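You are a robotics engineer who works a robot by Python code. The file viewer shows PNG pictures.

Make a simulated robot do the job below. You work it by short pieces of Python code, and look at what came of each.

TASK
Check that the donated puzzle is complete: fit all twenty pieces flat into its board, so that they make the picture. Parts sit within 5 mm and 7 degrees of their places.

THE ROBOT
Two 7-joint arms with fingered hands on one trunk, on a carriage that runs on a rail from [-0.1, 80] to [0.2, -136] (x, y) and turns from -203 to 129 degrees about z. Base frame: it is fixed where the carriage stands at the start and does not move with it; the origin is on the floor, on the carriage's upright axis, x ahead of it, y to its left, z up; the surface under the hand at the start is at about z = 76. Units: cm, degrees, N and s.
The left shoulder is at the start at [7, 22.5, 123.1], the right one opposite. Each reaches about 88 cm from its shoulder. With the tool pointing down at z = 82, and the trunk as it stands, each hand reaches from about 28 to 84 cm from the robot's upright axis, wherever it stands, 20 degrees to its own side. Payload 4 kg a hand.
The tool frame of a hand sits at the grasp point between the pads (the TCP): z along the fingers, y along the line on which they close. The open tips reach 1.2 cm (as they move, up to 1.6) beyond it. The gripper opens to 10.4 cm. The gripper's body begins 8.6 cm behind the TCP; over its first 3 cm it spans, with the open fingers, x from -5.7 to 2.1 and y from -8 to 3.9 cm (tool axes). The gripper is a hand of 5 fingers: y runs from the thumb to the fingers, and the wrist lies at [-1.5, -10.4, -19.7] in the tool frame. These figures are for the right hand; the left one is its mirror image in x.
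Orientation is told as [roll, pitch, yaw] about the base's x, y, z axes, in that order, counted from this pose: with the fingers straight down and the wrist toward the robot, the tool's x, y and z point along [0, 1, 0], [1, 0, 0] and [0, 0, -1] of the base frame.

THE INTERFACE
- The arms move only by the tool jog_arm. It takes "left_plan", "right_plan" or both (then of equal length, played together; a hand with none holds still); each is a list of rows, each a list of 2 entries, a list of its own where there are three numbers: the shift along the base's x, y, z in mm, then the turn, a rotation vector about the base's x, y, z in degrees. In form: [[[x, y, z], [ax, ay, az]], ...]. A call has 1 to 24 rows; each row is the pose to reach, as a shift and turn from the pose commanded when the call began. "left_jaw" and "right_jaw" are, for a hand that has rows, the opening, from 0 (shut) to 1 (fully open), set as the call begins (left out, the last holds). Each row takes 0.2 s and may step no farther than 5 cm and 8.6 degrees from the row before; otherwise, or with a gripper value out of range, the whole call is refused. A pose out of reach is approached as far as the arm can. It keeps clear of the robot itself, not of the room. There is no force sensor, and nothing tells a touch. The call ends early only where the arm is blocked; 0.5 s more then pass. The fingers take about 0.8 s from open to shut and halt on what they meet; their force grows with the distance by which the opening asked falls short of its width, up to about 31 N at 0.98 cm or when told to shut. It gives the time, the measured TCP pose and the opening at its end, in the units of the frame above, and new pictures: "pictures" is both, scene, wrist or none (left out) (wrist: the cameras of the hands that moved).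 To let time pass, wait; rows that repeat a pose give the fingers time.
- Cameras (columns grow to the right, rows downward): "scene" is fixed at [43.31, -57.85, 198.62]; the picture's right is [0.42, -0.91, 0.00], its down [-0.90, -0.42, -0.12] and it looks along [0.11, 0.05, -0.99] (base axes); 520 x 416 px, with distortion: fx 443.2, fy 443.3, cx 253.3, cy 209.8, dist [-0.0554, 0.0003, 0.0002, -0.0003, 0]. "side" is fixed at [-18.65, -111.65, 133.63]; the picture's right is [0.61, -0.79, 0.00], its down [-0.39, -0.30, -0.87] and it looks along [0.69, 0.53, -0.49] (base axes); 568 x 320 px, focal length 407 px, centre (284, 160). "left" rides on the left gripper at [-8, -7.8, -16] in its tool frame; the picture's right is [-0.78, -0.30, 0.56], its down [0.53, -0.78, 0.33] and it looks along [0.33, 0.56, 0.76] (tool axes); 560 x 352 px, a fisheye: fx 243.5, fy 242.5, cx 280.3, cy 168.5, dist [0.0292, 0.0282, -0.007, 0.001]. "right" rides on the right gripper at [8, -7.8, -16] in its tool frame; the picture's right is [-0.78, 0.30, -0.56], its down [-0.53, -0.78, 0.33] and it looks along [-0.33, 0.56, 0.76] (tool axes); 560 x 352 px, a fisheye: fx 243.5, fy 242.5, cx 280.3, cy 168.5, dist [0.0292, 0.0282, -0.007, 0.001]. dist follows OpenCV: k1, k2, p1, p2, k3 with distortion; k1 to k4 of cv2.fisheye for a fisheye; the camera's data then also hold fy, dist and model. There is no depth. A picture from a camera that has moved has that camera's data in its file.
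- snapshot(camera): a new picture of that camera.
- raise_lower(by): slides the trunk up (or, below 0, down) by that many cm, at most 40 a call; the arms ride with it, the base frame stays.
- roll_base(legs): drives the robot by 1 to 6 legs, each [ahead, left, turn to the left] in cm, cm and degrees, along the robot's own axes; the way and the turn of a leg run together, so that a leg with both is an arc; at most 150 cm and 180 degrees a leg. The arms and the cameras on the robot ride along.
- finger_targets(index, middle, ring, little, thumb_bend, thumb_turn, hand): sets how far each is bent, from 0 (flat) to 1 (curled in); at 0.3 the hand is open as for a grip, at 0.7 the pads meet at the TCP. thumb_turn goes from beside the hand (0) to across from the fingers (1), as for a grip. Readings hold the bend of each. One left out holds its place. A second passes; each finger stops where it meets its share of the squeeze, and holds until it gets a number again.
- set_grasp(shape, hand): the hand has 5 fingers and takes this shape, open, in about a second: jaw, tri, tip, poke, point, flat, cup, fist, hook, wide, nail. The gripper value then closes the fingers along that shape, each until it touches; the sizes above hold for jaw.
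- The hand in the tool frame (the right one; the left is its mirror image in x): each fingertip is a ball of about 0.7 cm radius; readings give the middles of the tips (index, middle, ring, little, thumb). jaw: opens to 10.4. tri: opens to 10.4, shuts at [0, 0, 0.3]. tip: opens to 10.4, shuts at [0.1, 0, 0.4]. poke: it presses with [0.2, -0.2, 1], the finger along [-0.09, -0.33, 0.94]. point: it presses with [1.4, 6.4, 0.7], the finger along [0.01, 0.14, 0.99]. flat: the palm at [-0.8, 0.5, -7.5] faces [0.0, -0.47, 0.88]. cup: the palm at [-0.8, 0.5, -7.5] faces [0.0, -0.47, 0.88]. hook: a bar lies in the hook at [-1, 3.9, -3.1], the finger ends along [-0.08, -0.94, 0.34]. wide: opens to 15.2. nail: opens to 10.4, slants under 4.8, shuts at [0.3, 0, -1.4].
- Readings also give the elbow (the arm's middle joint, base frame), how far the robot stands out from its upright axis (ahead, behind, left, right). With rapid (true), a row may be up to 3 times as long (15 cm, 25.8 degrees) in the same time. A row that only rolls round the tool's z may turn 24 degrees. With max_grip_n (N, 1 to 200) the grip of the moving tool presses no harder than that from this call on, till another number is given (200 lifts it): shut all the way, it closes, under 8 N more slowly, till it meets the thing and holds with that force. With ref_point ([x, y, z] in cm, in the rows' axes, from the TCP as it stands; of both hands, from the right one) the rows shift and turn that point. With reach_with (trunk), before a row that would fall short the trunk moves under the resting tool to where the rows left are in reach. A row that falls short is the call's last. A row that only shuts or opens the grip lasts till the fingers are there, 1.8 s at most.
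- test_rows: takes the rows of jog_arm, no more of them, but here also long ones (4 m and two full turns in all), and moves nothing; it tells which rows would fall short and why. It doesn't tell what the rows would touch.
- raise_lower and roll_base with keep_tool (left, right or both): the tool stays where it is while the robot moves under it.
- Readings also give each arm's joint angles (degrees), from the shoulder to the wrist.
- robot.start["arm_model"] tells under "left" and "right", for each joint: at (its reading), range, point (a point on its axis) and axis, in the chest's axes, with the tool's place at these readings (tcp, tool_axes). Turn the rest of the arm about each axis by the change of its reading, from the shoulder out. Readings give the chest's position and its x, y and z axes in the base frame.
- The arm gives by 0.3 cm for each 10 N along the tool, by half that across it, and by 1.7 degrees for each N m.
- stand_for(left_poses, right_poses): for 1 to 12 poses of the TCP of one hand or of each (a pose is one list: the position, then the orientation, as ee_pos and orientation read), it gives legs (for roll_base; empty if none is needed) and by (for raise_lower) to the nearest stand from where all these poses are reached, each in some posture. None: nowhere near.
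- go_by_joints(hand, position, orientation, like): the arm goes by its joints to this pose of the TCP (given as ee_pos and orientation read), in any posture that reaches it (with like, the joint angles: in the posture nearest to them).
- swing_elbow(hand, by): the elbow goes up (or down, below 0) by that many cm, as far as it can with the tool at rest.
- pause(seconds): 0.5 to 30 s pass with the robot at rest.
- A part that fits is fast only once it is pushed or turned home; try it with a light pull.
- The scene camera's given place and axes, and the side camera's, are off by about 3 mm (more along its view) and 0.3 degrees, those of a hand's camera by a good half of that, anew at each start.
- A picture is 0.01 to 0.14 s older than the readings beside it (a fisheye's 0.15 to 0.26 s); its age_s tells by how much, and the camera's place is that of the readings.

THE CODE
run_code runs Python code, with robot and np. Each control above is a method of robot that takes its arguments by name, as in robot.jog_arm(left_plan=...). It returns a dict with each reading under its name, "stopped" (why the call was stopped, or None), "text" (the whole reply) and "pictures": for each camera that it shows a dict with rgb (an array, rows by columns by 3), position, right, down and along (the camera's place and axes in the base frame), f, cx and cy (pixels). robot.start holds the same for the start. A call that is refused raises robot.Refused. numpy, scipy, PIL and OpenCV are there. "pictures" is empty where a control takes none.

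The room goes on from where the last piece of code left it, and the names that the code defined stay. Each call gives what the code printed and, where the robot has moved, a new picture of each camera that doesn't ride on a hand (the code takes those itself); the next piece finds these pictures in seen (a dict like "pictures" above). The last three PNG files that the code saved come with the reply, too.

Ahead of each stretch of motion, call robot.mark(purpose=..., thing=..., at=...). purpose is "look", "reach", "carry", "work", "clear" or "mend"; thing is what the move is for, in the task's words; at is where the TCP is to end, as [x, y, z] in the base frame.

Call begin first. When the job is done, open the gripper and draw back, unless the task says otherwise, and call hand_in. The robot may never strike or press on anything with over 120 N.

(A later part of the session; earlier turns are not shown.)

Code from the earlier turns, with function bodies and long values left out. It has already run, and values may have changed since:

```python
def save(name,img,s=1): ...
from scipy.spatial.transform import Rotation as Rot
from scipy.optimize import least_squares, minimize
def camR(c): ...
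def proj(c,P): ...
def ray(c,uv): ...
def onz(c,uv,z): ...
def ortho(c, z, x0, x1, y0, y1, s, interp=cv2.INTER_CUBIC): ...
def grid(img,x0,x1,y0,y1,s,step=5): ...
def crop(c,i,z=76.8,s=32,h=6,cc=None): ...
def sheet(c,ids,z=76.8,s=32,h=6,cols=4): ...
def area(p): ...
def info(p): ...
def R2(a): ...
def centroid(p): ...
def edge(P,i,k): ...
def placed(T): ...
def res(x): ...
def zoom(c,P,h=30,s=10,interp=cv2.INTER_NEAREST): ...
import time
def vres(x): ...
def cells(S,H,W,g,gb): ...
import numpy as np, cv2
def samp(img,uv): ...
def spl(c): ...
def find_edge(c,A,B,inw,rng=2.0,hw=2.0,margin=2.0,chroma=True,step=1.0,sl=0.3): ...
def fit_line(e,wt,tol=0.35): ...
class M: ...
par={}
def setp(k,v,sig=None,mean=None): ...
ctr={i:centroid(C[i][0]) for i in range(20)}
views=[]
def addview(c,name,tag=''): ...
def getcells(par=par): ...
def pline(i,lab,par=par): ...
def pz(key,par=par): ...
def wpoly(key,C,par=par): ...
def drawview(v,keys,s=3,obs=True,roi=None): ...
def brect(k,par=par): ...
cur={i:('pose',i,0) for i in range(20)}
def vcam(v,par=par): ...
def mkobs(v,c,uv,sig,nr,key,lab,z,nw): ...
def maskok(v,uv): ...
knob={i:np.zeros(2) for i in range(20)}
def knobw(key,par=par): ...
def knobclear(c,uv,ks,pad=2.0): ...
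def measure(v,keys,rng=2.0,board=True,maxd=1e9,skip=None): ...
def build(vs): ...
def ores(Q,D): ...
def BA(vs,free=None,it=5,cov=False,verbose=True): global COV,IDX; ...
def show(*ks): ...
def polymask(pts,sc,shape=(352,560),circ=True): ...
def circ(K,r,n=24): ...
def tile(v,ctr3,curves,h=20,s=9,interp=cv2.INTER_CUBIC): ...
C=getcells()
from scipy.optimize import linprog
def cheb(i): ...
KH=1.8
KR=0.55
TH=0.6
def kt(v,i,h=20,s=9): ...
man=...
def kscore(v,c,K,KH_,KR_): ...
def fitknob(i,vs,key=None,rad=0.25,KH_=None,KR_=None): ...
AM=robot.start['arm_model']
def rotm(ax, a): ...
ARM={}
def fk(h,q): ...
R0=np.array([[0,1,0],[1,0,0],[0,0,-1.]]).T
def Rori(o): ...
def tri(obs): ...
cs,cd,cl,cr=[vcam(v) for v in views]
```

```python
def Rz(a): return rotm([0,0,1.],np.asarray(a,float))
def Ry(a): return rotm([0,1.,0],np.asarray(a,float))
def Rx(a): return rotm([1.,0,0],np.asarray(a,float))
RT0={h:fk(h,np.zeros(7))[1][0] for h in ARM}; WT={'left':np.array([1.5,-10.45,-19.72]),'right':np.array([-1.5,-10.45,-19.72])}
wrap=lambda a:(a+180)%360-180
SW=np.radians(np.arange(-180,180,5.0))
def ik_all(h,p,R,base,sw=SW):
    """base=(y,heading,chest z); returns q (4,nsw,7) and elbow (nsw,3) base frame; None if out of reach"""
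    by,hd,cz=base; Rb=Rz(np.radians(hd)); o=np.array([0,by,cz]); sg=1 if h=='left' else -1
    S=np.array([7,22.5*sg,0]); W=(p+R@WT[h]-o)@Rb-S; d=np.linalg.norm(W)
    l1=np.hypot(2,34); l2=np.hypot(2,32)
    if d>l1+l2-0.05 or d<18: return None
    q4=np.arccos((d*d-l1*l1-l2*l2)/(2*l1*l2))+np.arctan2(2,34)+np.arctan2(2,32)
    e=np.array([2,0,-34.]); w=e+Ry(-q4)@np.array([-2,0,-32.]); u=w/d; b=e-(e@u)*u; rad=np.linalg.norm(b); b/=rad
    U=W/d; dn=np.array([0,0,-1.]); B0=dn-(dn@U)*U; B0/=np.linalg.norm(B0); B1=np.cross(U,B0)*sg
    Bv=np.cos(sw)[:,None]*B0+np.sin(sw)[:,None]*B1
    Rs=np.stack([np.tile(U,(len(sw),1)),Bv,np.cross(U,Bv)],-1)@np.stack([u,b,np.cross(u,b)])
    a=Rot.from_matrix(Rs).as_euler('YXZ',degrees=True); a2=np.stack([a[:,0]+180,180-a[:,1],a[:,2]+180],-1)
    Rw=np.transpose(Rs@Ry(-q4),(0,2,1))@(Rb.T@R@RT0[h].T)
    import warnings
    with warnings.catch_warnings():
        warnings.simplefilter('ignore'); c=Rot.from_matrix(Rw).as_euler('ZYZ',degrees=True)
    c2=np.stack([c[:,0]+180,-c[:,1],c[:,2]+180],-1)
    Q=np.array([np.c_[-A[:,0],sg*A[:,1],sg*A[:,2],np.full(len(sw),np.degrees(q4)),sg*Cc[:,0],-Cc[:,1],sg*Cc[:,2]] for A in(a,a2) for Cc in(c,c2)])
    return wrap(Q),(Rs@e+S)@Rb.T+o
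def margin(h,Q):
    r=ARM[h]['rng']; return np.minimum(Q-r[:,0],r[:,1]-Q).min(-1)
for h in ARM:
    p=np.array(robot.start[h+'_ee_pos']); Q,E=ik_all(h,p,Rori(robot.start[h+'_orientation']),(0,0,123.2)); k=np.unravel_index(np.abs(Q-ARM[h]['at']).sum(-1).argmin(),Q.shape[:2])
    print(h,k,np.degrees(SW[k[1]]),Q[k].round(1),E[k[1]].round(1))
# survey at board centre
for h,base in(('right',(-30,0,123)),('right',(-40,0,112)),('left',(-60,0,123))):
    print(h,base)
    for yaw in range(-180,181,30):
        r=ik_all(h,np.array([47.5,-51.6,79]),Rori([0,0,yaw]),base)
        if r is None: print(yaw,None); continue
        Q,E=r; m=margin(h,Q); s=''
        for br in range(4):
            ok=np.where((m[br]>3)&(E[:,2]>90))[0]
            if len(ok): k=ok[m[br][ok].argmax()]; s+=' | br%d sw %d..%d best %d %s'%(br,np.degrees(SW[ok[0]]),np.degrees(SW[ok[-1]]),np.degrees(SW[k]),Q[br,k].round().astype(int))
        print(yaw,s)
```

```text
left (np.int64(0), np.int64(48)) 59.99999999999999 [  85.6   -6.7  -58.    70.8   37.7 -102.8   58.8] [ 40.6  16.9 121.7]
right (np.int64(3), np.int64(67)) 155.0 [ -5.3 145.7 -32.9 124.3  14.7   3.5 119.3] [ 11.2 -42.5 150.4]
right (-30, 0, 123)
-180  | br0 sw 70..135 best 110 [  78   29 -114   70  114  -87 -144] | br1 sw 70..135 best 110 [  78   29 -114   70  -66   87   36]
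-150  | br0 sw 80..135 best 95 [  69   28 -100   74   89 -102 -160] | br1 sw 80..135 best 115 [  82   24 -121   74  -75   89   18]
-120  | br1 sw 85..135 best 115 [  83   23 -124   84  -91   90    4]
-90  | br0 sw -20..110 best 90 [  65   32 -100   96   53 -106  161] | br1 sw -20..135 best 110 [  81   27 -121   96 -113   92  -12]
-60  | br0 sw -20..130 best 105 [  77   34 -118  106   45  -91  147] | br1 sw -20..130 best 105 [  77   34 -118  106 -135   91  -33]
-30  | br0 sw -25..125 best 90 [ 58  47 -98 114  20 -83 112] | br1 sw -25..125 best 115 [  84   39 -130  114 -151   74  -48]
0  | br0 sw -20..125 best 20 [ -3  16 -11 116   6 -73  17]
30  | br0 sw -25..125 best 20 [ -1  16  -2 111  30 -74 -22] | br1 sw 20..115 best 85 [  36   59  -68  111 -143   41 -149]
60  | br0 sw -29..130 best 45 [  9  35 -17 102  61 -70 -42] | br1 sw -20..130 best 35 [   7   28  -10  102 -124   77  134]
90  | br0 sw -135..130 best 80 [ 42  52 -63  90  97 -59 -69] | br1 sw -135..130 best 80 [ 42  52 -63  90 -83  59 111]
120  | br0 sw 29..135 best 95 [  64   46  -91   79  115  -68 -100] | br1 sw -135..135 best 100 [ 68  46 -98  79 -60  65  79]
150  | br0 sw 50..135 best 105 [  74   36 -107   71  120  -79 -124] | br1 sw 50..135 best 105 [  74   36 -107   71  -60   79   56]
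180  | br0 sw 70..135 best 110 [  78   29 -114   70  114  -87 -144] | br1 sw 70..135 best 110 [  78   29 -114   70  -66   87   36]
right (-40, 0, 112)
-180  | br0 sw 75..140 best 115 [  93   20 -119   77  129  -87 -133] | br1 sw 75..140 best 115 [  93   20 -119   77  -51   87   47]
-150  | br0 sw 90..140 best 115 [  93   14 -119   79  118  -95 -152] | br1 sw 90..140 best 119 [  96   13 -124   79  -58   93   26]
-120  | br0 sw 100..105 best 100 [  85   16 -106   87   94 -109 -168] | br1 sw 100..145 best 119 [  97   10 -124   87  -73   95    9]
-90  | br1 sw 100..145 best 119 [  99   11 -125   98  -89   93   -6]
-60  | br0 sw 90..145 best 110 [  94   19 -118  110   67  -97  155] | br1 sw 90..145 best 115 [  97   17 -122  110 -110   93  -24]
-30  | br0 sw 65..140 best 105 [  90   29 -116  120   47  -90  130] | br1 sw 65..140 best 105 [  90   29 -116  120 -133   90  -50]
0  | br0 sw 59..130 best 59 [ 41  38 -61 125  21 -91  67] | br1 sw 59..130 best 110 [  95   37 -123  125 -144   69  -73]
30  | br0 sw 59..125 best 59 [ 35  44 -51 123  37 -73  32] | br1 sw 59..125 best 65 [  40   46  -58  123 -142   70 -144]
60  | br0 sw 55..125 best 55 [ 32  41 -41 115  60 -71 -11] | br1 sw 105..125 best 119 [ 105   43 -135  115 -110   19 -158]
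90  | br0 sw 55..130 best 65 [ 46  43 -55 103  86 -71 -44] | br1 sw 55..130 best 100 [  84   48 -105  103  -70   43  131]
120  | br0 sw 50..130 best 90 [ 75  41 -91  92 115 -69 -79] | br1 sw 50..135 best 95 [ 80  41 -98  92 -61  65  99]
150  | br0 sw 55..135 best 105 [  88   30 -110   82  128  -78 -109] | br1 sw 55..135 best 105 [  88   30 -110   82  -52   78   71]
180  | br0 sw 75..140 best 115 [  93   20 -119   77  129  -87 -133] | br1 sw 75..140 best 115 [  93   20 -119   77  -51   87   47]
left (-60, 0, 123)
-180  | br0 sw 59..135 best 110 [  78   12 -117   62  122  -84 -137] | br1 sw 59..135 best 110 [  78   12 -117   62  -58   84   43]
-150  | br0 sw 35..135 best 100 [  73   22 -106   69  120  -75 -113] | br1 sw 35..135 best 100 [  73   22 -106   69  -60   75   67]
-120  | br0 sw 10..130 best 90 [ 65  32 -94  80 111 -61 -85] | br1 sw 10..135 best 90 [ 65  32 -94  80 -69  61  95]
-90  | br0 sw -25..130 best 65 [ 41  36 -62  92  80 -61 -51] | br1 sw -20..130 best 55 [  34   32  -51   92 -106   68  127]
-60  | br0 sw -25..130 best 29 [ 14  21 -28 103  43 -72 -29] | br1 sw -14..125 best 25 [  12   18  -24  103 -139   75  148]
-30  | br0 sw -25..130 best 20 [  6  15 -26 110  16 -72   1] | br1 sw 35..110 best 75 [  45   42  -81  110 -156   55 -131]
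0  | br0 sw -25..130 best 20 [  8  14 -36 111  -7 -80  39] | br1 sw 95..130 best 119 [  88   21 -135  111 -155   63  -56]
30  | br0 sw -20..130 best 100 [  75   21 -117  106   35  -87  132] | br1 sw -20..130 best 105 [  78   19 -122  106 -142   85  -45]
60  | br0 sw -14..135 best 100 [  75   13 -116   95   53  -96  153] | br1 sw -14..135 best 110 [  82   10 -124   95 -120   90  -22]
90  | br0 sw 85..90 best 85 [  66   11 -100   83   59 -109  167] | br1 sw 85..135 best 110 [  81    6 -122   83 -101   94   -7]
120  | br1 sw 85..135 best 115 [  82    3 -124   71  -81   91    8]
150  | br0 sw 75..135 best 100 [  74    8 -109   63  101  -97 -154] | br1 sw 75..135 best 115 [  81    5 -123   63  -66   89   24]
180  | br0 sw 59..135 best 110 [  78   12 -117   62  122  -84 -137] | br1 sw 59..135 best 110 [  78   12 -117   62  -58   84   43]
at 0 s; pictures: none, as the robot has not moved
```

```python
def ikv(h,p,yaw,base,sw):
    """vectorised, natural branch. p (N,3), yaw (N,), base (N,3); returns q (N,S,7), elbow (N,S,3), ok (N,)"""
    sg=1 if h=='left' else -1; N=len(p); Rb=Rz(np.radians(base[:,1])); o=np.c_[np.zeros(N),base[:,0],base[:,2]]
    R=Rz(np.radians(yaw))@R0; S=np.array([7,22.5*sg,0]); W=np.einsum('ni,nij->nj',p+R@WT[h]-o,Rb)-S; d=np.linalg.norm(W,axis=1)
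    l1=np.hypot(2,34); l2=np.hypot(2,32); ok=(d<l1+l2-0.05)&(d>18)
    q4=np.arccos(np.clip((d*d-l1*l1-l2*l2)/(2*l1*l2),-1,0.9999))+np.arctan2(2,34)+np.arctan2(2,32)
    e=np.array([2,0,-34.]); Re=Ry(-q4); w=e+Re@np.array([-2,0,-32.]); u=w/np.linalg.norm(w,axis=1)[:,None]; b=e-(u@e)[:,None]*u; b/=np.linalg.norm(b,axis=1)[:,None]
    U=W/d[:,None]; B0=np.array([0,0,-1.])+U[:,2:3]*U; B0/=np.linalg.norm(B0,axis=1)[:,None]; B1=np.cross(U,B0)*sg
    Bv=np.cos(sw)[None,:,None]*B0[:,None]+np.sin(sw)[None,:,None]*B1[:,None]; Uu=np.broadcast_to(U[:,None],Bv.shape)
    Rs=np.stack([Uu,Bv,np.cross(Uu,Bv)],-1)@np.stack([u,b,np.cross(u,b)],1)[:,None]
    Rw=np.swapaxes(Rs@Re[:,None],-1,-2)@(np.swapaxes(Rb,1,2)@R@RT0[h].T)[:,None]
    q=np.degrees(np.stack([-np.arctan2(Rs[...,0,2],Rs[...,2,2]),-sg*np.arcsin(np.clip(Rs[...,1,2],-1,1)),sg*np.arctan2(Rs[...,1,0],Rs[...,1,1]),np.broadcast_to(q4[:,None],Bv.shape[:2]),
       sg*np.arctan2(Rw[...,1,2],Rw[...,0,2]),-np.arccos(np.clip(Rw[...,2,2],-1,1)),sg*np.arctan2(Rw[...,2,1],-Rw[...,2,0])],-1))
    return q,np.einsum('nij,nsj->nsi',Rb,Rs@e+S)+o[:,None],ok
def envclear(X):
    """distance of points to wall and cards (not table)"""
    d=88.0-X[...,0]
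    for (x0,x1,y0,y1) in((68,88,-135,-104.6),(68,88,12.5,45)):
        # leaning card: treat as wedge, front face from (68,76) to (78,108)
        df=-((X[...,0]-68)*0.954-(X[...,2]-76)*0.298); dy=np.maximum(y0-X[...,1],X[...,1]-y1); dz=X[...,2]-109
        d=np.minimum(d,np.linalg.norm(np.maximum(np.stack([df,dy,dz],-1),0),axis=-1))
    return d
# hand spheres (right hand, tool frame): x,y,z,r
HS=np.array([[0,0,0,2.2],[0,3,-4,2.0],[-4,2.5,-5,2.0],[-4,2.3,-8,2.0],[0.5,2.5,-8,2.0],[-1.7,-2,-11,4.2],[-1.5,-6,-14.5,4.8],[-1.5,-10.4,-19.7,5.5],[8,-7.8,-16,3.2],[0.5,-4.5,-6,2.2]])
def handclear(h,p,yaw):
    S=HS.copy(); S[:,0]*=(-1 if h=='left' else 1); X=p[:,None]+np.einsum('nij,kj->nki',Rz(np.radians(yaw))@R0,S[:,:3])
    return (envclear(X)-S[:,3]).min(1)
SWq=np.radians(np.arange(20,116,12.0))
def quality(h,p,yaw,base,ret=False):
    q,E,ok=ikv(h,p,yaw,base,SWq); r=ARM[h]['rng']; m=np.minimum(q-r[:,0],r[:,1]-q); m[...,3]=np.minimum(q[...,3]-15,144-q[...,3]); m[...,1]=np.minimum(m[...,1],90-q[...,1]); m[...,5]=np.minimum(m[...,5],-q[...,5]-5); m=m.min(-1)
    Wp=(p+Rz(np.radians(yaw))@R0@WT[h])[:,None]
    cl=np.minimum(np.minimum(envclear(E),envclear((E+Wp)/2)),E[...,2]-80)-6.5
    m=np.minimum(m,cl*8); k=m.argmax(1); m=np.where(ok,np.minimum(m.max(1),handclear(h,p,yaw)*20),-99)
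    if ret: return m,q[np.arange(len(k)),k],E[np.arange(len(k)),k]
    return m
def target(i,par=par):
    x,y,th=par['board']; return np.array([*(R2(th)@ctr[i]+[x,y]),th])
def tknob(i):
    t=target(i); return np.array([*(R2(t[2])@knob[i]+t[:2]),par['zr'][0]])
turn={i:wrap(np.degrees(target(i)[2]-par[cur[i]][2])) for i in range(20)}
bases=np.array([(y,hd,cz) for y in range(-100,1,5) for hd in range(-75,76,15) for cz in(112,123)],float)
YAW=np.arange(-225,226,15.0)
t0=time.time(); QQ={}
for h in ARM:
    for i in range(20):
        a=knobw(cur[i])+[0,0,1.4]; b=tknob(i)+[0,0,1.4]; y24=np.arange(-180,180,15.0)
        Bn=np.repeat(bases,24,0); Yn=np.tile(y24,len(bases))
        QQ[h,i]=(quality(h,np.tile(a,(len(Bn),1)),Yn,Bn).reshape(-1,24),quality(h,np.tile(b,(len(Bn),1)),Yn+turn[i],Bn).reshape(-1,24))
print(time.time()-t0)
SC={k:np.minimum(*v).max(1) for k,v in QQ.items()}
for i in range(20):
    print(i,int(turn[i]),[(h,round(SC[h,i].max()),bases[SC[h,i].argmax()].tolist(),int((SC[h,i]>15).sum())) for h in ARM])
```

```text
20.729636430740356
0 12 [('left', 23, [-50.0, -30.0, 123.0], 71), ('right', 38, [0.0, 45.0, 123.0], 57)]
1 -155 [('left', 47, [-50.0, -15.0, 123.0], 158), ('right', 36, [0.0, 45.0, 123.0], 97)]
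2 108 [('left', 36, [-50.0, -30.0, 123.0], 103), ('right', 38, [-30.0, 30.0, 123.0], 119)]
3 -124 [('left', 52, [-30.0, -30.0, 123.0], 203), ('right', 34, [-55.0, 45.0, 123.0], 128)]
4 -169 [('left', 40, [-50.0, -30.0, 123.0], 120), ('right', 37, [-65.0, 45.0, 123.0], 103)]
5 65 [('left', 27, [-100.0, -15.0, 123.0], 92), ('right', 47, [-100.0, 60.0, 112.0], 158)]
6 -67 [('left', 40, [-90.0, -15.0, 123.0], 109), ('right', 39, [-100.0, 75.0, 123.0], 102)]
7 -117 [('left', 26, [-95.0, -15.0, 123.0], 33), ('right', 42, [-50.0, 30.0, 123.0], 102)]
8 -15 [('left', 46, [-95.0, 0.0, 123.0], 184), ('right', 52, [-85.0, 60.0, 123.0], 167)]
9 -59 [('left', 52, [-50.0, 0.0, 123.0], 229), ('right', 48, [0.0, 0.0, 123.0], 155)]
10 -18 [('left', 51, [-30.0, -15.0, 123.0], 236), ('right', 45, [0.0, 0.0, 123.0], 172)]
11 -159 [('left', 42, [-45.0, -45.0, 123.0], 146), ('right', 40, [-35.0, 0.0, 123.0], 172)]
12 -172 [('left', 34, [-65.0, -30.0, 123.0], 80), ('right', 47, [-45.0, 0.0, 123.0], 163)]
13 -122 [('left', 52, [-80.0, 15.0, 123.0], 187), ('right', 52, [-10.0, 0.0, 123.0], 143)]
14 -67 [('left', 53, [-75.0, 0.0, 123.0], 234), ('right', 52, [-20.0, 0.0, 123.0], 208)]
15 5 [('left', 45, [-60.0, -30.0, 123.0], 156), ('right', 49, [-35.0, 0.0, 123.0], 200)]
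16 -137 [('left', 39, [-100.0, -15.0, 123.0], 118), ('right', 41, [-30.0, -15.0, 123.0], 175)]
17 27 [('left', 44, [-65.0, 30.0, 123.0], 176), ('right', 41, [-15.0, -15.0, 123.0], 136)]
18 -17 [('left', 46, [-20.0, -75.0, 123.0], 172), ('right', 52, [-15.0, -45.0, 112.0], 264)]
19 103 [('left', 48, [-95.0, 0.0, 123.0], 146), ('right', 50, [-20.0, 0.0, 123.0], 196)]
at 0 s; pictures: none, as the robot has not moved
```

```python
best=np.array([np.maximum(SC['left',i],SC['right',i]) for i in range(20)]).T
o=np.argsort(-np.minimum(best,25).sum(1))[:8]
for k in o: print(bases[k],[(i,'LR'[int(SC['right',i][k]>SC['left',i][k])],int(best[k,i])) for i in range(20) if best[k,i]<25])
print('pairs')
ks=np.where(bases[:,2]==123)[0]; L=[]
for a in ks:
    m=np.maximum(best[a],best[ks]); s_=m.min(1)+0.02*np.minimum(m,35).sum(1)
    for b,v in zip(ks,s_):
        if b>a: L.append((v,a,b))
L.sort(reverse=True)
for v,a,b in L[:10]: print(round(v,1),bases[a],bases[b],np.maximum(best[a],best[b]).round().astype(int))
for bb in([-50,-30,123],[-45,-30,123],[-40,-30,123],[-40,-15,123],[-50,30,123],[-55,30,123],[-60,30,123],[-50,0,123]):
    k=np.where((bases==bb).all(1))[0][0]; print(bb)
    for h in ARM: print('   ',h[0],' '.join('%d:%d'%(i,SC[h,i][k]) for i in range(20) if SC[h,i][k]>8))
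```

```text
[-60. -45. 123.] [(0, 'L', 8), (2, 'L', 19), (7, 'L', 19), (8, 'L', 21), (16, 'L', 23), (17, 'L', 17)]
[-50. -60. 123.] [(0, 'L', 17), (2, 'L', 22), (7, 'L', 16), (8, 'L', 18), (9, 'L', 24), (10, 'L', 21), (13, 'L', 22), (14, 'L', 23), (16, 'L', 22), (17, 'L', 10)]
[-65. -30. 112.] [(0, 'L', 12), (2, 'L', 21), (5, 'L', 20), (6, 'L', 24), (7, 'L', 18), (8, 'L', 16), (10, 'L', 23), (12, 'L', 22), (13, 'L', 19), (16, 'L', 23), (17, 'L', 12)]
[-55. -60. 123.] [(0, 'L', 12), (2, 'L', 23), (5, 'L', 20), (6, 'L', 24), (7, 'L', 15), (8, 'L', 13), (9, 'L', 24), (10, 'L', 21), (12, 'L', 24), (13, 'L', 23), (14, 'L', 22), (16, 'L', 19), (17, 'L', 11)]
[-35.  45. 123.] [(0, 'R', 16), (1, 'R', 20), (3, 'R', 22), (6, 'R', 12), (7, 'R', 11), (8, 'R', 21), (11, 'R', 19), (12, 'R', 21), (13, 'R', 24), (17, 'R', 21), (18, 'R', 14)]
[-60. -30. 112.] [(0, 'L', 15), (2, 'L', 23), (5, 'L', 18), (7, 'L', 5), (8, 'L', 18), (10, 'L', 24), (13, 'L', 21), (16, 'L', 20), (17, 'L', 6)]
[-45.  60. 123.] [(0, 'R', 12), (1, 'R', 20), (3, 'R', 23), (5, 'R', 21), (6, 'R', 16), (7, 'R', 22), (8, 'R', 19), (11, 'R', 15), (12, 'R', 16), (13, 'R', 21), (15, 'R', 23), (16, 'R', 24), (17, 'R', 19), (18, 'R', 11), (19, 'R', 21)]
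[-45. -75. 123.] [(0, 'L', 15), (2, 'L', 20), (3, 'L', 24), (5, 'L', 20), (6, 'L', 23), (7, 'L', 15), (8, 'L', 12), (9, 'L', 21), (10, 'L', 19), (13, 'L', 16), (14, 'L', 18), (15, 'L', 24), (16, 'L', 21), (17, 'L', 6)]
pairs
38.9 [-50.  30. 123.] [  0.  30. 123.] [32 33 36 27 35 33 28 42 30 36 33 26 35 35 39 34 32 31 36 28]
38.8 [-50.  30. 123.] [ -5.  30. 123.] [29 30 35 27 35 33 28 42 30 36 33 26 35 37 39 34 32 31 34 28]
38.6 [-50.  30. 123.] [-10.  30. 123.] [29 27 33 27 35 33 28 42 30 35 32 26 35 37 39 34 32 31 32 28]
38.4 [-50.  30. 123.] [-10.  45. 123.] [31 32 28 27 35 33 28 42 30 31 29 26 35 33 39 34 32 31 27 28]
38.4 [-50.  30. 123.] [ -5.  45. 123.] [36 33 26 30 35 33 28 42 30 31 29 26 35 29 39 34 32 31 30 28]
38.3 [-45.  30. 123.] [  0.  30. 123.] [32 33 36 32 36 33 27 38 25 36 33 27 30 35 44 34 34 31 36 28]
38.2 [-45.  30. 123.] [ -5.  30. 123.] [29 30 35 32 36 33 27 38 25 36 33 27 30 37 44 34 34 31 34 28]
38.1 [-45.  30. 123.] [-10.  30. 123.] [29 27 33 32 36 33 27 38 25 35 32 27 30 37 44 34 34 31 32 28]
37.9 [-45.  30. 123.] [ -5.  45. 123.] [36 33 26 32 36 33 27 38 25 31 29 27 30 29 44 34 34 31 30 28]
37.8 [-45.  30. 123.] [-10.  45. 123.] [31 32 28 32 36 33 27 38 25 31 29 27 30 33 44 34 34 31 27 28]
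[-50, -30, 123]
    l 0:23 1:36 2:36 3:38 4:39 5:17 8:25 9:37 10:32 11:36 13:34 14:35 15:40 16:20 17:16 18:40 19:15
    r 12:9 16:10 18:44 19:25
[-45, -30, 123]
    l 0:23 1:41 2:35 3:41 4:34 5:11 8:25 9:39 10:33 11:29 13:32 14:36 15:33 17:17 18:34
    r 16:12 18:48 19:30
[-40, -30, 123]
    l 0:23 1:44 2:33 3:43 4:27 8:23 9:39 10:35 13:28 14:32 15:24 17:21 18:25
    r 16:18 18:47 19:34
[-40, -15, 123]
    l 0:19 1:45 2:20 3:49 8:22 9:48 10:43 13:21 14:29 17:30
    r 8:25 11:31 12:26 14:12 15:26 16:30 18:37 19:42
[-50, 30, 123]
    l 9:30 10:20 17:26
    r 3:27 4:34 5:33 6:28 7:41 8:29 9:28 10:29 11:26 12:34 13:16 14:38 15:33 16:32 17:30 18:18 19:28
[-55, 30, 123]
    l 9:35 10:23 13:8 17:32
    r 3:22 4:32 5:36 6:28 7:39 8:30 9:13 10:31 11:31 12:36 13:14 14:34 15:32 16:27 17:24 18:21 19:24
[-60, 30, 123]
    l 9:32 10:23 13:15 14:9 17:39
    r 3:11 4:25 5:36 6:27 7:35 8:34 10:25 11:34 12:41 13:12 14:33 15:34 16:24 17:15 18:26 19:24
[-50, 0, 123]
    l 1:35 3:35 8:24 9:52 10:41 13:31 14:33 17:31 18:9
    r 5:14 6:11 7:16 8:34 11:38 12:45 14:13 15:32 16:27 18:32 19:35
at 0 s; pictures: none, as the robot has not moved
```

```python
def pq(i,bs,h='left',step=10):
    a=knobw(cur[i])+[0,0,1.4]; b=tknob(i)+[0,0,1.4]; ys=np.arange(-90,120,float(step)); Bn=np.repeat(bs,len(ys),0); Yn=np.tile(ys,len(bs))
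    return ys,np.minimum(quality(h,np.tile(a,(len(Bn),1)),Yn,Bn),quality(h,np.tile(b,(len(Bn),1)),Yn+turn[i],Bn)).reshape(len(bs),-1)
bs=np.array([(y,hd,123.2) for y in range(-106,-37,3) for hd in range(-45,1,5)],float)
S2=np.array([pq(i,bs)[1].max(1) for i in range(20)]).T
L=[]
for a in range(len(bs)):
    if bs[a,0]<-65: continue
    m=np.maximum(S2[a],S2); s_=m.min(1)+0.05*np.minimum(m,35).sum(1)
    L+=[(s_[b],a,b) for b in range(len(bs)) if bs[b,0]<-60]
L.sort(reverse=True)
for v,a,b in L[:6]: print(round(v,1),bs[a],bs[b],'\n  A',' '.join('%d:%d'%(i,S2[a,i]) for i in range(20) if S2[a,i]>8),'\n  B',' '.join('%d:%d'%(i,S2[b,i]) for i in range(20) if S2[b,i]>8))
print('same heading')
for v,a,b in [l for l in L if bs[l[1],1]==bs[l[2],1]][:5]: print(round(v,1),bs[a],bs[b],'\n  A',' '.join('%d:%d'%(i,S2[a,i]) for i in range(20) if S2[a,i]>8),'\n  B',' '.join('%d:%d'%(i,S2[b,i]) for i in range(20) if S2[b,i]>8))
print(robot.stand_for(left_poses=[[*knobw(cur[15])+[0,0,1.4],0,0,-40],[*tknob(15)+[0,0,1.4],0,0,-35],[*knobw(cur[0])+[0,0,1.4],0,0,10]]))
```

```text
54.6 [-49.  -25.  123.2] [-97.   -5.  123.2] 
  A 0:23 1:41 2:34 3:41 4:32 5:12 8:24 9:39 10:34 11:28 13:35 14:38 15:33 16:9 17:16 18:34 
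  B 5:23 6:30 7:24 8:46 11:35 12:27 13:9 14:46 15:27 16:23 17:27 18:25 19:30
54.0 [-46.  -25.  123.2] [-97.   -5.  123.2] 
  A 0:24 1:43 2:34 3:43 4:29 8:23 9:40 10:34 11:23 13:35 14:38 15:28 17:18 18:29 
  B 5:23 6:30 7:24 8:46 11:35 12:27 13:9 14:46 15:27 16:23 17:27 18:25 19:30
53.9 [-43.  -30.  123.2] [-97.   -5.  123.2] 
  A 0:23 1:41 2:36 3:42 4:32 8:21 9:38 10:32 11:23 13:31 14:35 15:30 17:17 18:30 
  B 5:23 6:30 7:24 8:46 11:35 12:27 13:9 14:46 15:27 16:23 17:27 18:25 19:30
53.4 [-46.  -30.  123.2] [-97.   -5.  123.2] 
  A 0:22 1:40 2:36 3:42 4:35 5:15 8:21 9:37 10:32 11:30 13:34 14:37 15:35 16:10 17:15 18:35 
  B 5:23 6:30 7:24 8:46 11:35 12:27 13:9 14:46 15:27 16:23 17:27 18:25 19:30
53.3 [-40.  -30.  123.2] [-97.   -5.  123.2] 
  A 0:23 1:42 2:35 3:43 4:28 8:22 9:40 10:33 11:11 13:28 14:34 15:24 17:20 18:25 
  B 5:23 6:30 7:24 8:46 11:35 12:27 13:9 14:46 15:27 16:23 17:27 18:25 19:30
53.3 [-43.  -25.  123.2] [-97.   -5.  123.2] 
  A 0:24 1:46 2:33 3:45 4:24 8:24 9:40 10:35 11:12 13:30 14:34 15:22 17:20 18:24 
  B 5:23 6:30 7:24 8:46 11:35 12:27 13:9 14:46 15:27 16:23 17:27 18:25 19:30
same heading
51.4 [-49.  -30.  123.2] [-70.  -30.  123.2] 
  A 0:21 1:38 2:35 3:40 4:39 5:19 8:22 9:38 10:32 11:36 13:33 14:36 15:40 16:18 17:14 18:35 19:13 
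  B 1:29 2:23 3:37 4:32 5:22 6:35 7:23 8:26 9:36 10:32 11:35 12:28 13:36 14:37 15:37 16:28 17:20 18:20 19:31
51.4 [-46.  -30.  123.2] [-70.  -30.  123.2] 
  A 0:22 1:40 2:36 3:42 4:35 5:15 8:21 9:37 10:32 11:30 13:34 14:37 15:35 16:10 17:15 18:35 
  B 1:29 2:23 3:37 4:32 5:22 6:35 7:23 8:26 9:36 10:32 11:35 12:28 13:36 14:37 15:37 16:28 17:20 18:20 19:31
51.3 [-40.  -30.  123.2] [-70.  -30.  123.2] 
  A 0:23 1:42 2:35 3:43 4:28 8:22 9:40 10:33 11:11 13:28 14:34 15:24 17:20 18:25 
  B 1:29 2:23 3:37 4:32 5:22 6:35 7:23 8:26 9:36 10:32 11:35 12:28 13:36 14:37 15:37 16:28 17:20 18:20 19:31
51.2 [-43.  -25.  123.2] [-76.  -25.  123.2] 
  A 0:24 1:46 2:33 3:45 4:24 8:24 9:40 10:35 11:12 13:30 14:34 15:22 17:20 18:24 
  B 2:15 3:39 4:28 5:21 6:36 7:24 8:30 9:39 10:35 11:32 12:29 13:36 14:43 15:33 16:26 17:18 18:18 19:30
51.2 [-52.  -30.  123.2] [-70.  -30.  123.2] 
  A 0:21 1:37 2:34 3:39 4:39 5:21 8:22 9:38 10:33 11:39 13:34 14:35 15:42 16:25 17:12 18:32 19:19 
  B 1:29 2:23 3:37 4:32 5:22 6:35 7:23 8:26 9:36 10:32 11:35 12:28 13:36 14:37 15:37 16:28 17:20 18:20 19:31
{'stopped': None, 'text': 'legs: [[0.04, -29.86, 0.0], [0.0, 0.0, -60.0]]\nby: -10.0', 'legs': [[0.04, -29.86, 0.0], [0.0, 0.0, -60.0]], 'by': -10.0, 'pictures': {}}
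at 0 s; pictures: scene, side
```

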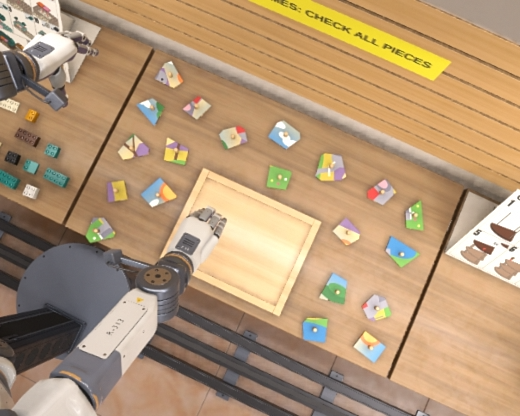

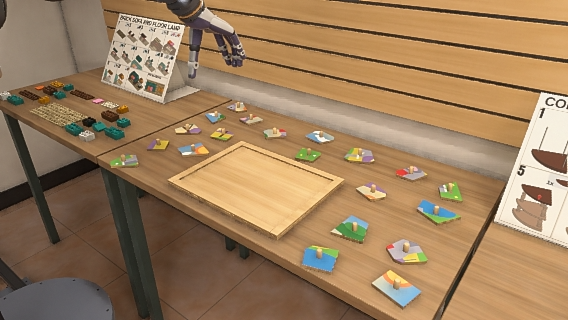

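```python
K=knobw(cur[15])
robot.mark(purpose='reach',thing='puzzle piece with the tree top (top left corner)',at=[round(float(a),1) for a in K+[0,0,1.4]])
r=robot.roll_base(legs=[[0,-48,0],[0,0,-27]]); print(r['text'])
r=robot.set_grasp(shape='tri',hand='left'); print(r['text']); last=r
PL1=robot.snapshot(camera='left')['pictures']['left']; save('l.png',PL1['rgb'],2.5)
```

```text
time_s: 4.4
left_ee_pos: [49.71, -86.26, 116.74]
left_orientation: [0.1, 0.0, -27.3]
left_gripper_width: 10.38
left_shape: jaw
left_bend: [0.3, 0.3, 0.3, 0.3, 0.3, 0.97]
left_fingertips: [[-0.64, 5.81, 0.32], [1.08, 5.93, 0.46], [2.83, 6.06, 0.02], [4.35, 5.69, -2.03], [-0.06, -5.94, 0.23]]
left_joint angles: [85.4, -6.8, -57.6, 71.0, 37.2, -103.1, 58.6]
left_elbow: [43.62, -52.43, 121.7]
right_ee_pos: [17.61, -107.06, 106.74]
right_orientation: [0.0, 0.0, -27.4]
right_gripper_width: 10.35
right_shape: jaw
right_bend: [0.3, 0.3, 0.3, 0.3, 0.3, 0.97]
right_fingertips: [[0.67, 5.84, 0.3], [-1.11, 5.9, 0.43], [-2.83, 5.91, -0.08], [-4.31, 5.71, -1.91], [-0.11, -5.99, 0.2]]
right_joint angles: [-5.8, 146.7, -33.1, 124.5, 31.0, 3.8, 103.5]
right_elbow: [-9.17, -90.84, 150.57]
trunk travel left (down, up): [-72.6, 21.4]
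robot x, y, heading: [0.14, -47.69, -27.2]
stands out: [69.2, 80.5, 139.1, 103.2]
chest position: [0.07, -48.27, 123.12]
chest axes: [[0.8877, -0.4605, -0.0004], [0.4605, 0.8877, -0.0006], [0.0006, 0.0004, 1.0]]
time_s: 5.3
left_ee_pos: [49.6, -86.31, 116.84]
left_orientation: [0.1, 0.0, -27.3]
left_gripper_width: 10.19
left_shape: tri
left_bend: [0.31, 0.3, 0.92, 0.92, 0.3, 0.97]
left_fingertips: [[-0.84, 5.76, 0.29], [0.93, 5.83, 0.4], [2.49, -0.6, -4.9], [3.72, -1.01, -5.64], [-0.06, -5.94, 0.23]]
left_joint angles: [85.4, -6.8, -57.6, 71.0, 37.2, -103.1, 58.6]
left_elbow: [43.96, -51.94, 121.6]
right_ee_pos: [17.68, -107.07, 106.62]
right_orientation: [0.0, 0.0, -27.4]
right_gripper_width: 10.35
right_shape: jaw
right_bend: [0.3, 0.3, 0.3, 0.3, 0.3, 0.97]
right_fingertips: [[0.67, 5.84, 0.3], [-1.11, 5.9, 0.43], [-2.83, 5.91, -0.08], [-4.31, 5.71, -1.91], [-0.11, -5.99, 0.2]]
right_joint angles: [-5.9, 146.7, -33.1, 124.5, 31.0, 3.9, 103.5]
right_elbow: [-9.17, -90.84, 150.57]
trunk travel left (down, up): [-72.6, 21.4]
robot x, y, heading: [0.14, -47.7, -27.3]
stands out: [69.1, 80.6, 139.1, 103.1]
chest position: [0.02, -48.26, 123.08]
chest axes: [[0.8874, -0.461, 0.0001], [0.461, 0.8874, 0.0001], [-0.0001, 0.0, 1.0]]
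at 5 s; pictures: scene, side, l.png
```

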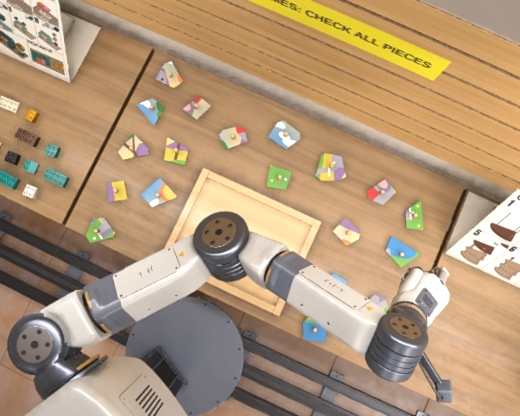

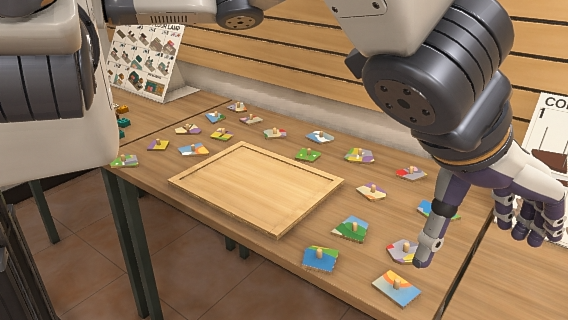

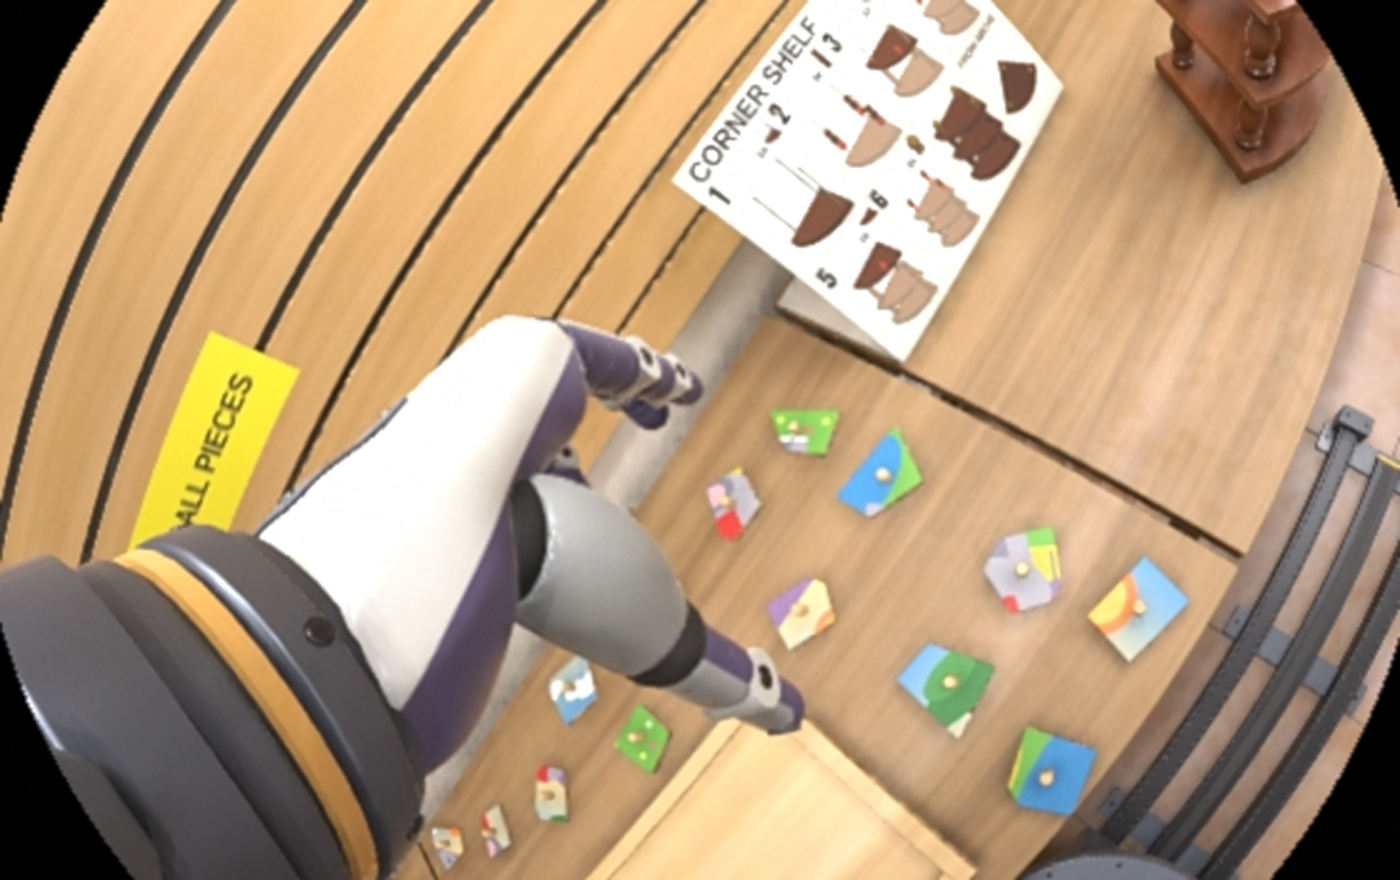

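```python
v=addview(PL1,'left','stand A'); spl(PL1); v['mask']=views[2]['mask']
for rng in(2.5,1.5):
    measure(v,list(cur.values()),rng=rng); BA(views,cov=True)
show('zt','zr','g',('cam','left'),('view',v['id']))
H='left'
cmd=dict(p=np.array([49.655,-86.285,116.79]),yaw=-27.3,tilt=np.zeros(2)); BASE=np.array([-48.2,-27.3,123.1])
def smoothpath(W,rad=3.0,vmax=4.5,wmax=8.3,acc=1.2,vend=None):
    """W: waypoints (x,y,z,yaw). rounded corners, eased ends -> list of poses"""
    k=vmax/wmax; W=np.array(W,float)*[1,1,1,k]; pts=[W[0]]
    for j in range(1,len(W)-1):
        a,b,c=W[j-1],W[j],W[j+1]; la,lc=np.linalg.norm(a-b),np.linalg.norm(c-b)
        if la<1e-6 or lc<1e-6: continue
        p0=b+(a-b)/la*min(rad,la*0.5); p1=b+(c-b)/lc*min(rad*2,lc*0.5) if la<lc else b+(c-b)/lc*min(rad,lc*0.5)
        if la>=lc: p0=b+(a-b)/la*min(rad*2,la*0.5)
        t=np.linspace(0,1,20)[:,None]; pts+=list((1-t)**2*p0+2*t*(1-t)*b+t**2*p1)
    pts.append(W[-1]); pts=np.array(pts); d=np.diff(pts,axis=0); ds=np.maximum(np.linalg.norm(d[:,:3],axis=1),abs(d[:,3])); s=np.r_[0,np.cumsum(ds+1e-9)]; L=s[-1]
    for n in range(1,200):
        j=np.arange(n); st=np.minimum(np.minimum((j+0.8)*acc,(n-j-0.4)*(vend or acc)),vmax)
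        if st.sum()>=L: break
    ss=np.cumsum(st)/st.sum()*L
    return np.stack([np.interp(ss,s,pts[:,c]) for c in range(4)],-1)/[1,1,1,k]
def Rcmd(yaw,tilt): return Rot.from_rotvec(np.radians([tilt[0],tilt[1],0]))*Rot.from_euler('z',yaw,degrees=True)
def mkrows(Pp,tilt=None):
    tilt=cmd['tilt'] if tilt is None else np.array(tilt,float); rows=[]; Ri=Rcmd(cmd['yaw'],cmd['tilt']).inv()
    for j,p in enumerate(Pp):
        t=cmd['tilt']+(tilt-cmd['tilt'])*(j+1)/len(Pp)
        rows.append([[round(float(a),3) for a in (p[:3]-cmd['p'])*10],[round(float(a),3) for a in np.degrees((Rcmd(p[3],t)*Ri).as_rotvec())]])
    return rows,tilt
LOG=[]
def run(Pp,jaw=None,tilt=None,**kw):
    global last
    assert len(Pp)<=24,len(Pp)
    rows,tilt=mkrows(Pp,tilt)
    if jaw is not None: kw[H+'_jaw']=float(jaw)
    r=robot.jog_arm(**{H+'_plan':rows},**kw); last=r
    cmd['p']=np.array(Pp[-1][:3],float); cmd['yaw']=float(Pp[-1][3]); cmd['tilt']=tilt
    e=np.array(r[H+'_ee_pos'])-cmd['p']; o=r[H+'_orientation']; LOG.append((r['time_s'],cmd['p'].copy(),cmd['yaw'],e,o))
    print('t=%.1f rows=%d pos'%(r['time_s'],len(rows)),r[H+'_ee_pos'],'err',e.round(2),'ori',o,'dyaw %.2f'%wrap(o[2]-cmd['yaw']),'w',r[H+'_gripper_width'],'q',np.round(r[H+'_joint angles']).astype(int).tolist(),'elb',np.round(r[H+'_elbow']).tolist(),'cz',r['chest position'][2])
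    if r['stopped'] or np.linalg.norm(e)>0.6: print('!!!',r['text']); raise RuntimeError('move fell short')
    return r
def here(): return np.r_[cmd['p'],cmd['yaw']]
def test(Pp):
    rows,_=mkrows(Pp); return robot.test_rows(**{H+'_plan':rows})['text']
def snap(tag=''):
    c=robot.snapshot(camera=H)['pictures'][H]; spl(c); v=addview(c,H,tag); v['tcp']=np.array(last[H+'_ee_pos']); v['ori']=np.array(last[H+'_orientation']); v['cmd']=here(); v['tips']=np.array(last[H+'_fingertips']); v['time']=last['time_s']; return v
def yawtab(i):
    ys,q=pq(i,BASE[None]); return ' '.join('%d:%d'%(a,b) for a,b in zip(ys,q[0]) if b>0)
for i in(15,1,4,14,9,3,2,0,10,8): print(i,int(turn[i]),yawtab(i))
K=knobw(cur[15]); Pp=smoothpath([here(),[K[0],K[1],K[2]+5.0,-60]]); print(len(Pp),test(Pp))
```

```text
N 784 robust chi 0.50 sc0:194/0.07px si1:212/0.09px le2:110/0.07px ri3:148/0.11px le4:120/0.09px
N 782 robust chi 0.49 sc0:194/0.07px si1:212/0.09px le2:110/0.08px ri3:148/0.11px le4:118/0.09px
zt [76.6991] +- [0.161]
zr [77.5037] +- [0.1601]
g [0.0454] +- [0.0284]
('cam', 'left') [-0.0864 -0.0486 -0.2096 -0.     -0.0024 -0.0005] +- [0.1173 0.1209 0.1445 0.0017 0.0016 0.0014]
('view', 4) [-0.0307 -0.0086 -0.0237  0.0003  0.0005  0.0001] +- [0.0468 0.0477 0.044  0.0011 0.0012 0.0011]
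15 5 -90:35 -80:35 -70:35 -60:34 -50:32 -40:30 -30:27 -20:24 -10:21 0:18 10:14 20:10 30:6 40:1
1 -155 -70:9 -60:14 -50:20 -40:23 -30:26 -20:30 -10:34 0:39 10:39 20:37 30:36 40:40 50:39 60:35 70:30 80:29 90:29 100:30 110:27
4 -169 -60:8 -50:13 -40:19 -30:22 -20:25 -10:29 0:33 10:34 20:30 30:24 40:14
14 -67 -90:36 -80:38 -70:37 -60:34 -50:30 -40:27 -30:25 -20:22 -10:20 0:19 10:18 20:18 30:18 40:19 50:21 60:17 70:15 80:11 90:7 100:1
9 -59 -90:31 -80:30 -70:33 -60:36 -50:36 -40:39 -30:35 -20:32 -10:29 0:26 10:23 20:21 30:19 40:18 50:18 60:18 70:18 80:20 90:19 100:16 110:13
3 -124 -90:24 -80:26 -70:29 -60:33 -50:37 -40:40 -30:38 -20:37 -10:35 0:39 10:38 20:41 30:40 40:37 50:34 60:31 70:28 80:26 90:24 100:19 110:2
2 108 -70:4 -60:12 -50:10 -40:3 -30:1 -10:0 0:6 10:11 20:17 30:22 40:25 50:28 60:31 70:35 80:31 90:2
0 12 -20:0 -10:15 0:19 10:20 20:23 30:16 40:12 50:8
10 -18 -90:33 -80:30 -70:27 -60:24 -50:22 -40:19 -30:17 -20:15 -10:13 0:12 10:12 20:12 30:13 40:14 50:16 60:11 70:9 80:3 110:5
8 -15 -90:22 -80:20 -70:17 -60:15 -50:13 -40:11 -30:9 -20:7 -10:6 0:6 10:6 20:6 30:7 40:9 50:9 60:4 80:2 90:8
12 every row is in reach
left fingertips at the last pose, as now bent (base frame): [[48.1, -86.7, 81.4], [49.6, -86.0, 81.3], [47.7, -79.5, 86.6], [48.6, -78.6, 87.3], [43.0, -76.2, 81.5]]
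at 5 s; pictures: scene, side
```

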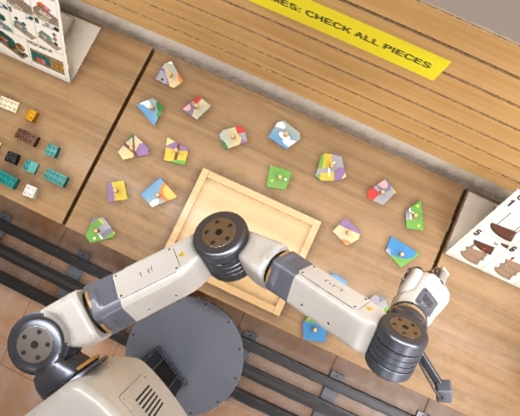

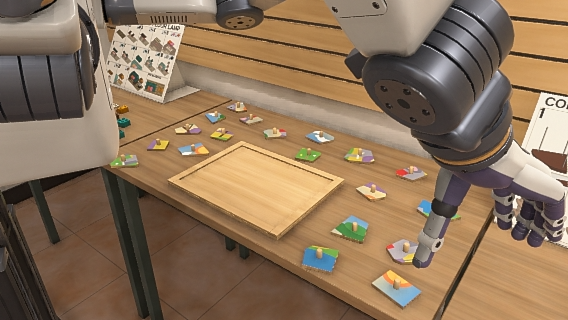

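```python
K=knobw(cur[15]); r=run(smoothpath([here(),[K[0],K[1],K[2]+4.5,-50]]),jaw=0.26)
print(r['left_fingertips'],r['left_bend'])
v=snap('above 15'); save('l.png',drawview(v,cur.values(),3))
```

```text
t=8.1 rows=12 pos [46.0, -81.29, 81.1] err [ 0.04 -0.05 -0.1 ] ori [0.0, 0.1, -50.2] dyaw -0.20 w 2.67 q [56, 11, -83, 83, 26, -63, 57] elb [44.0, -40.0, 104.0] cz 123.09
[[-0.92, 2.12, 0.37], [0.77, 2.03, 0.33], [2.48, -0.63, -5.6], [3.75, -0.92, -6.21], [0.07, -2.22, 0.31]] [0.59, 0.6, 0.95, 0.96, 0.6, 1.0]
at 8 s; pictures: scene, side, l.png
```

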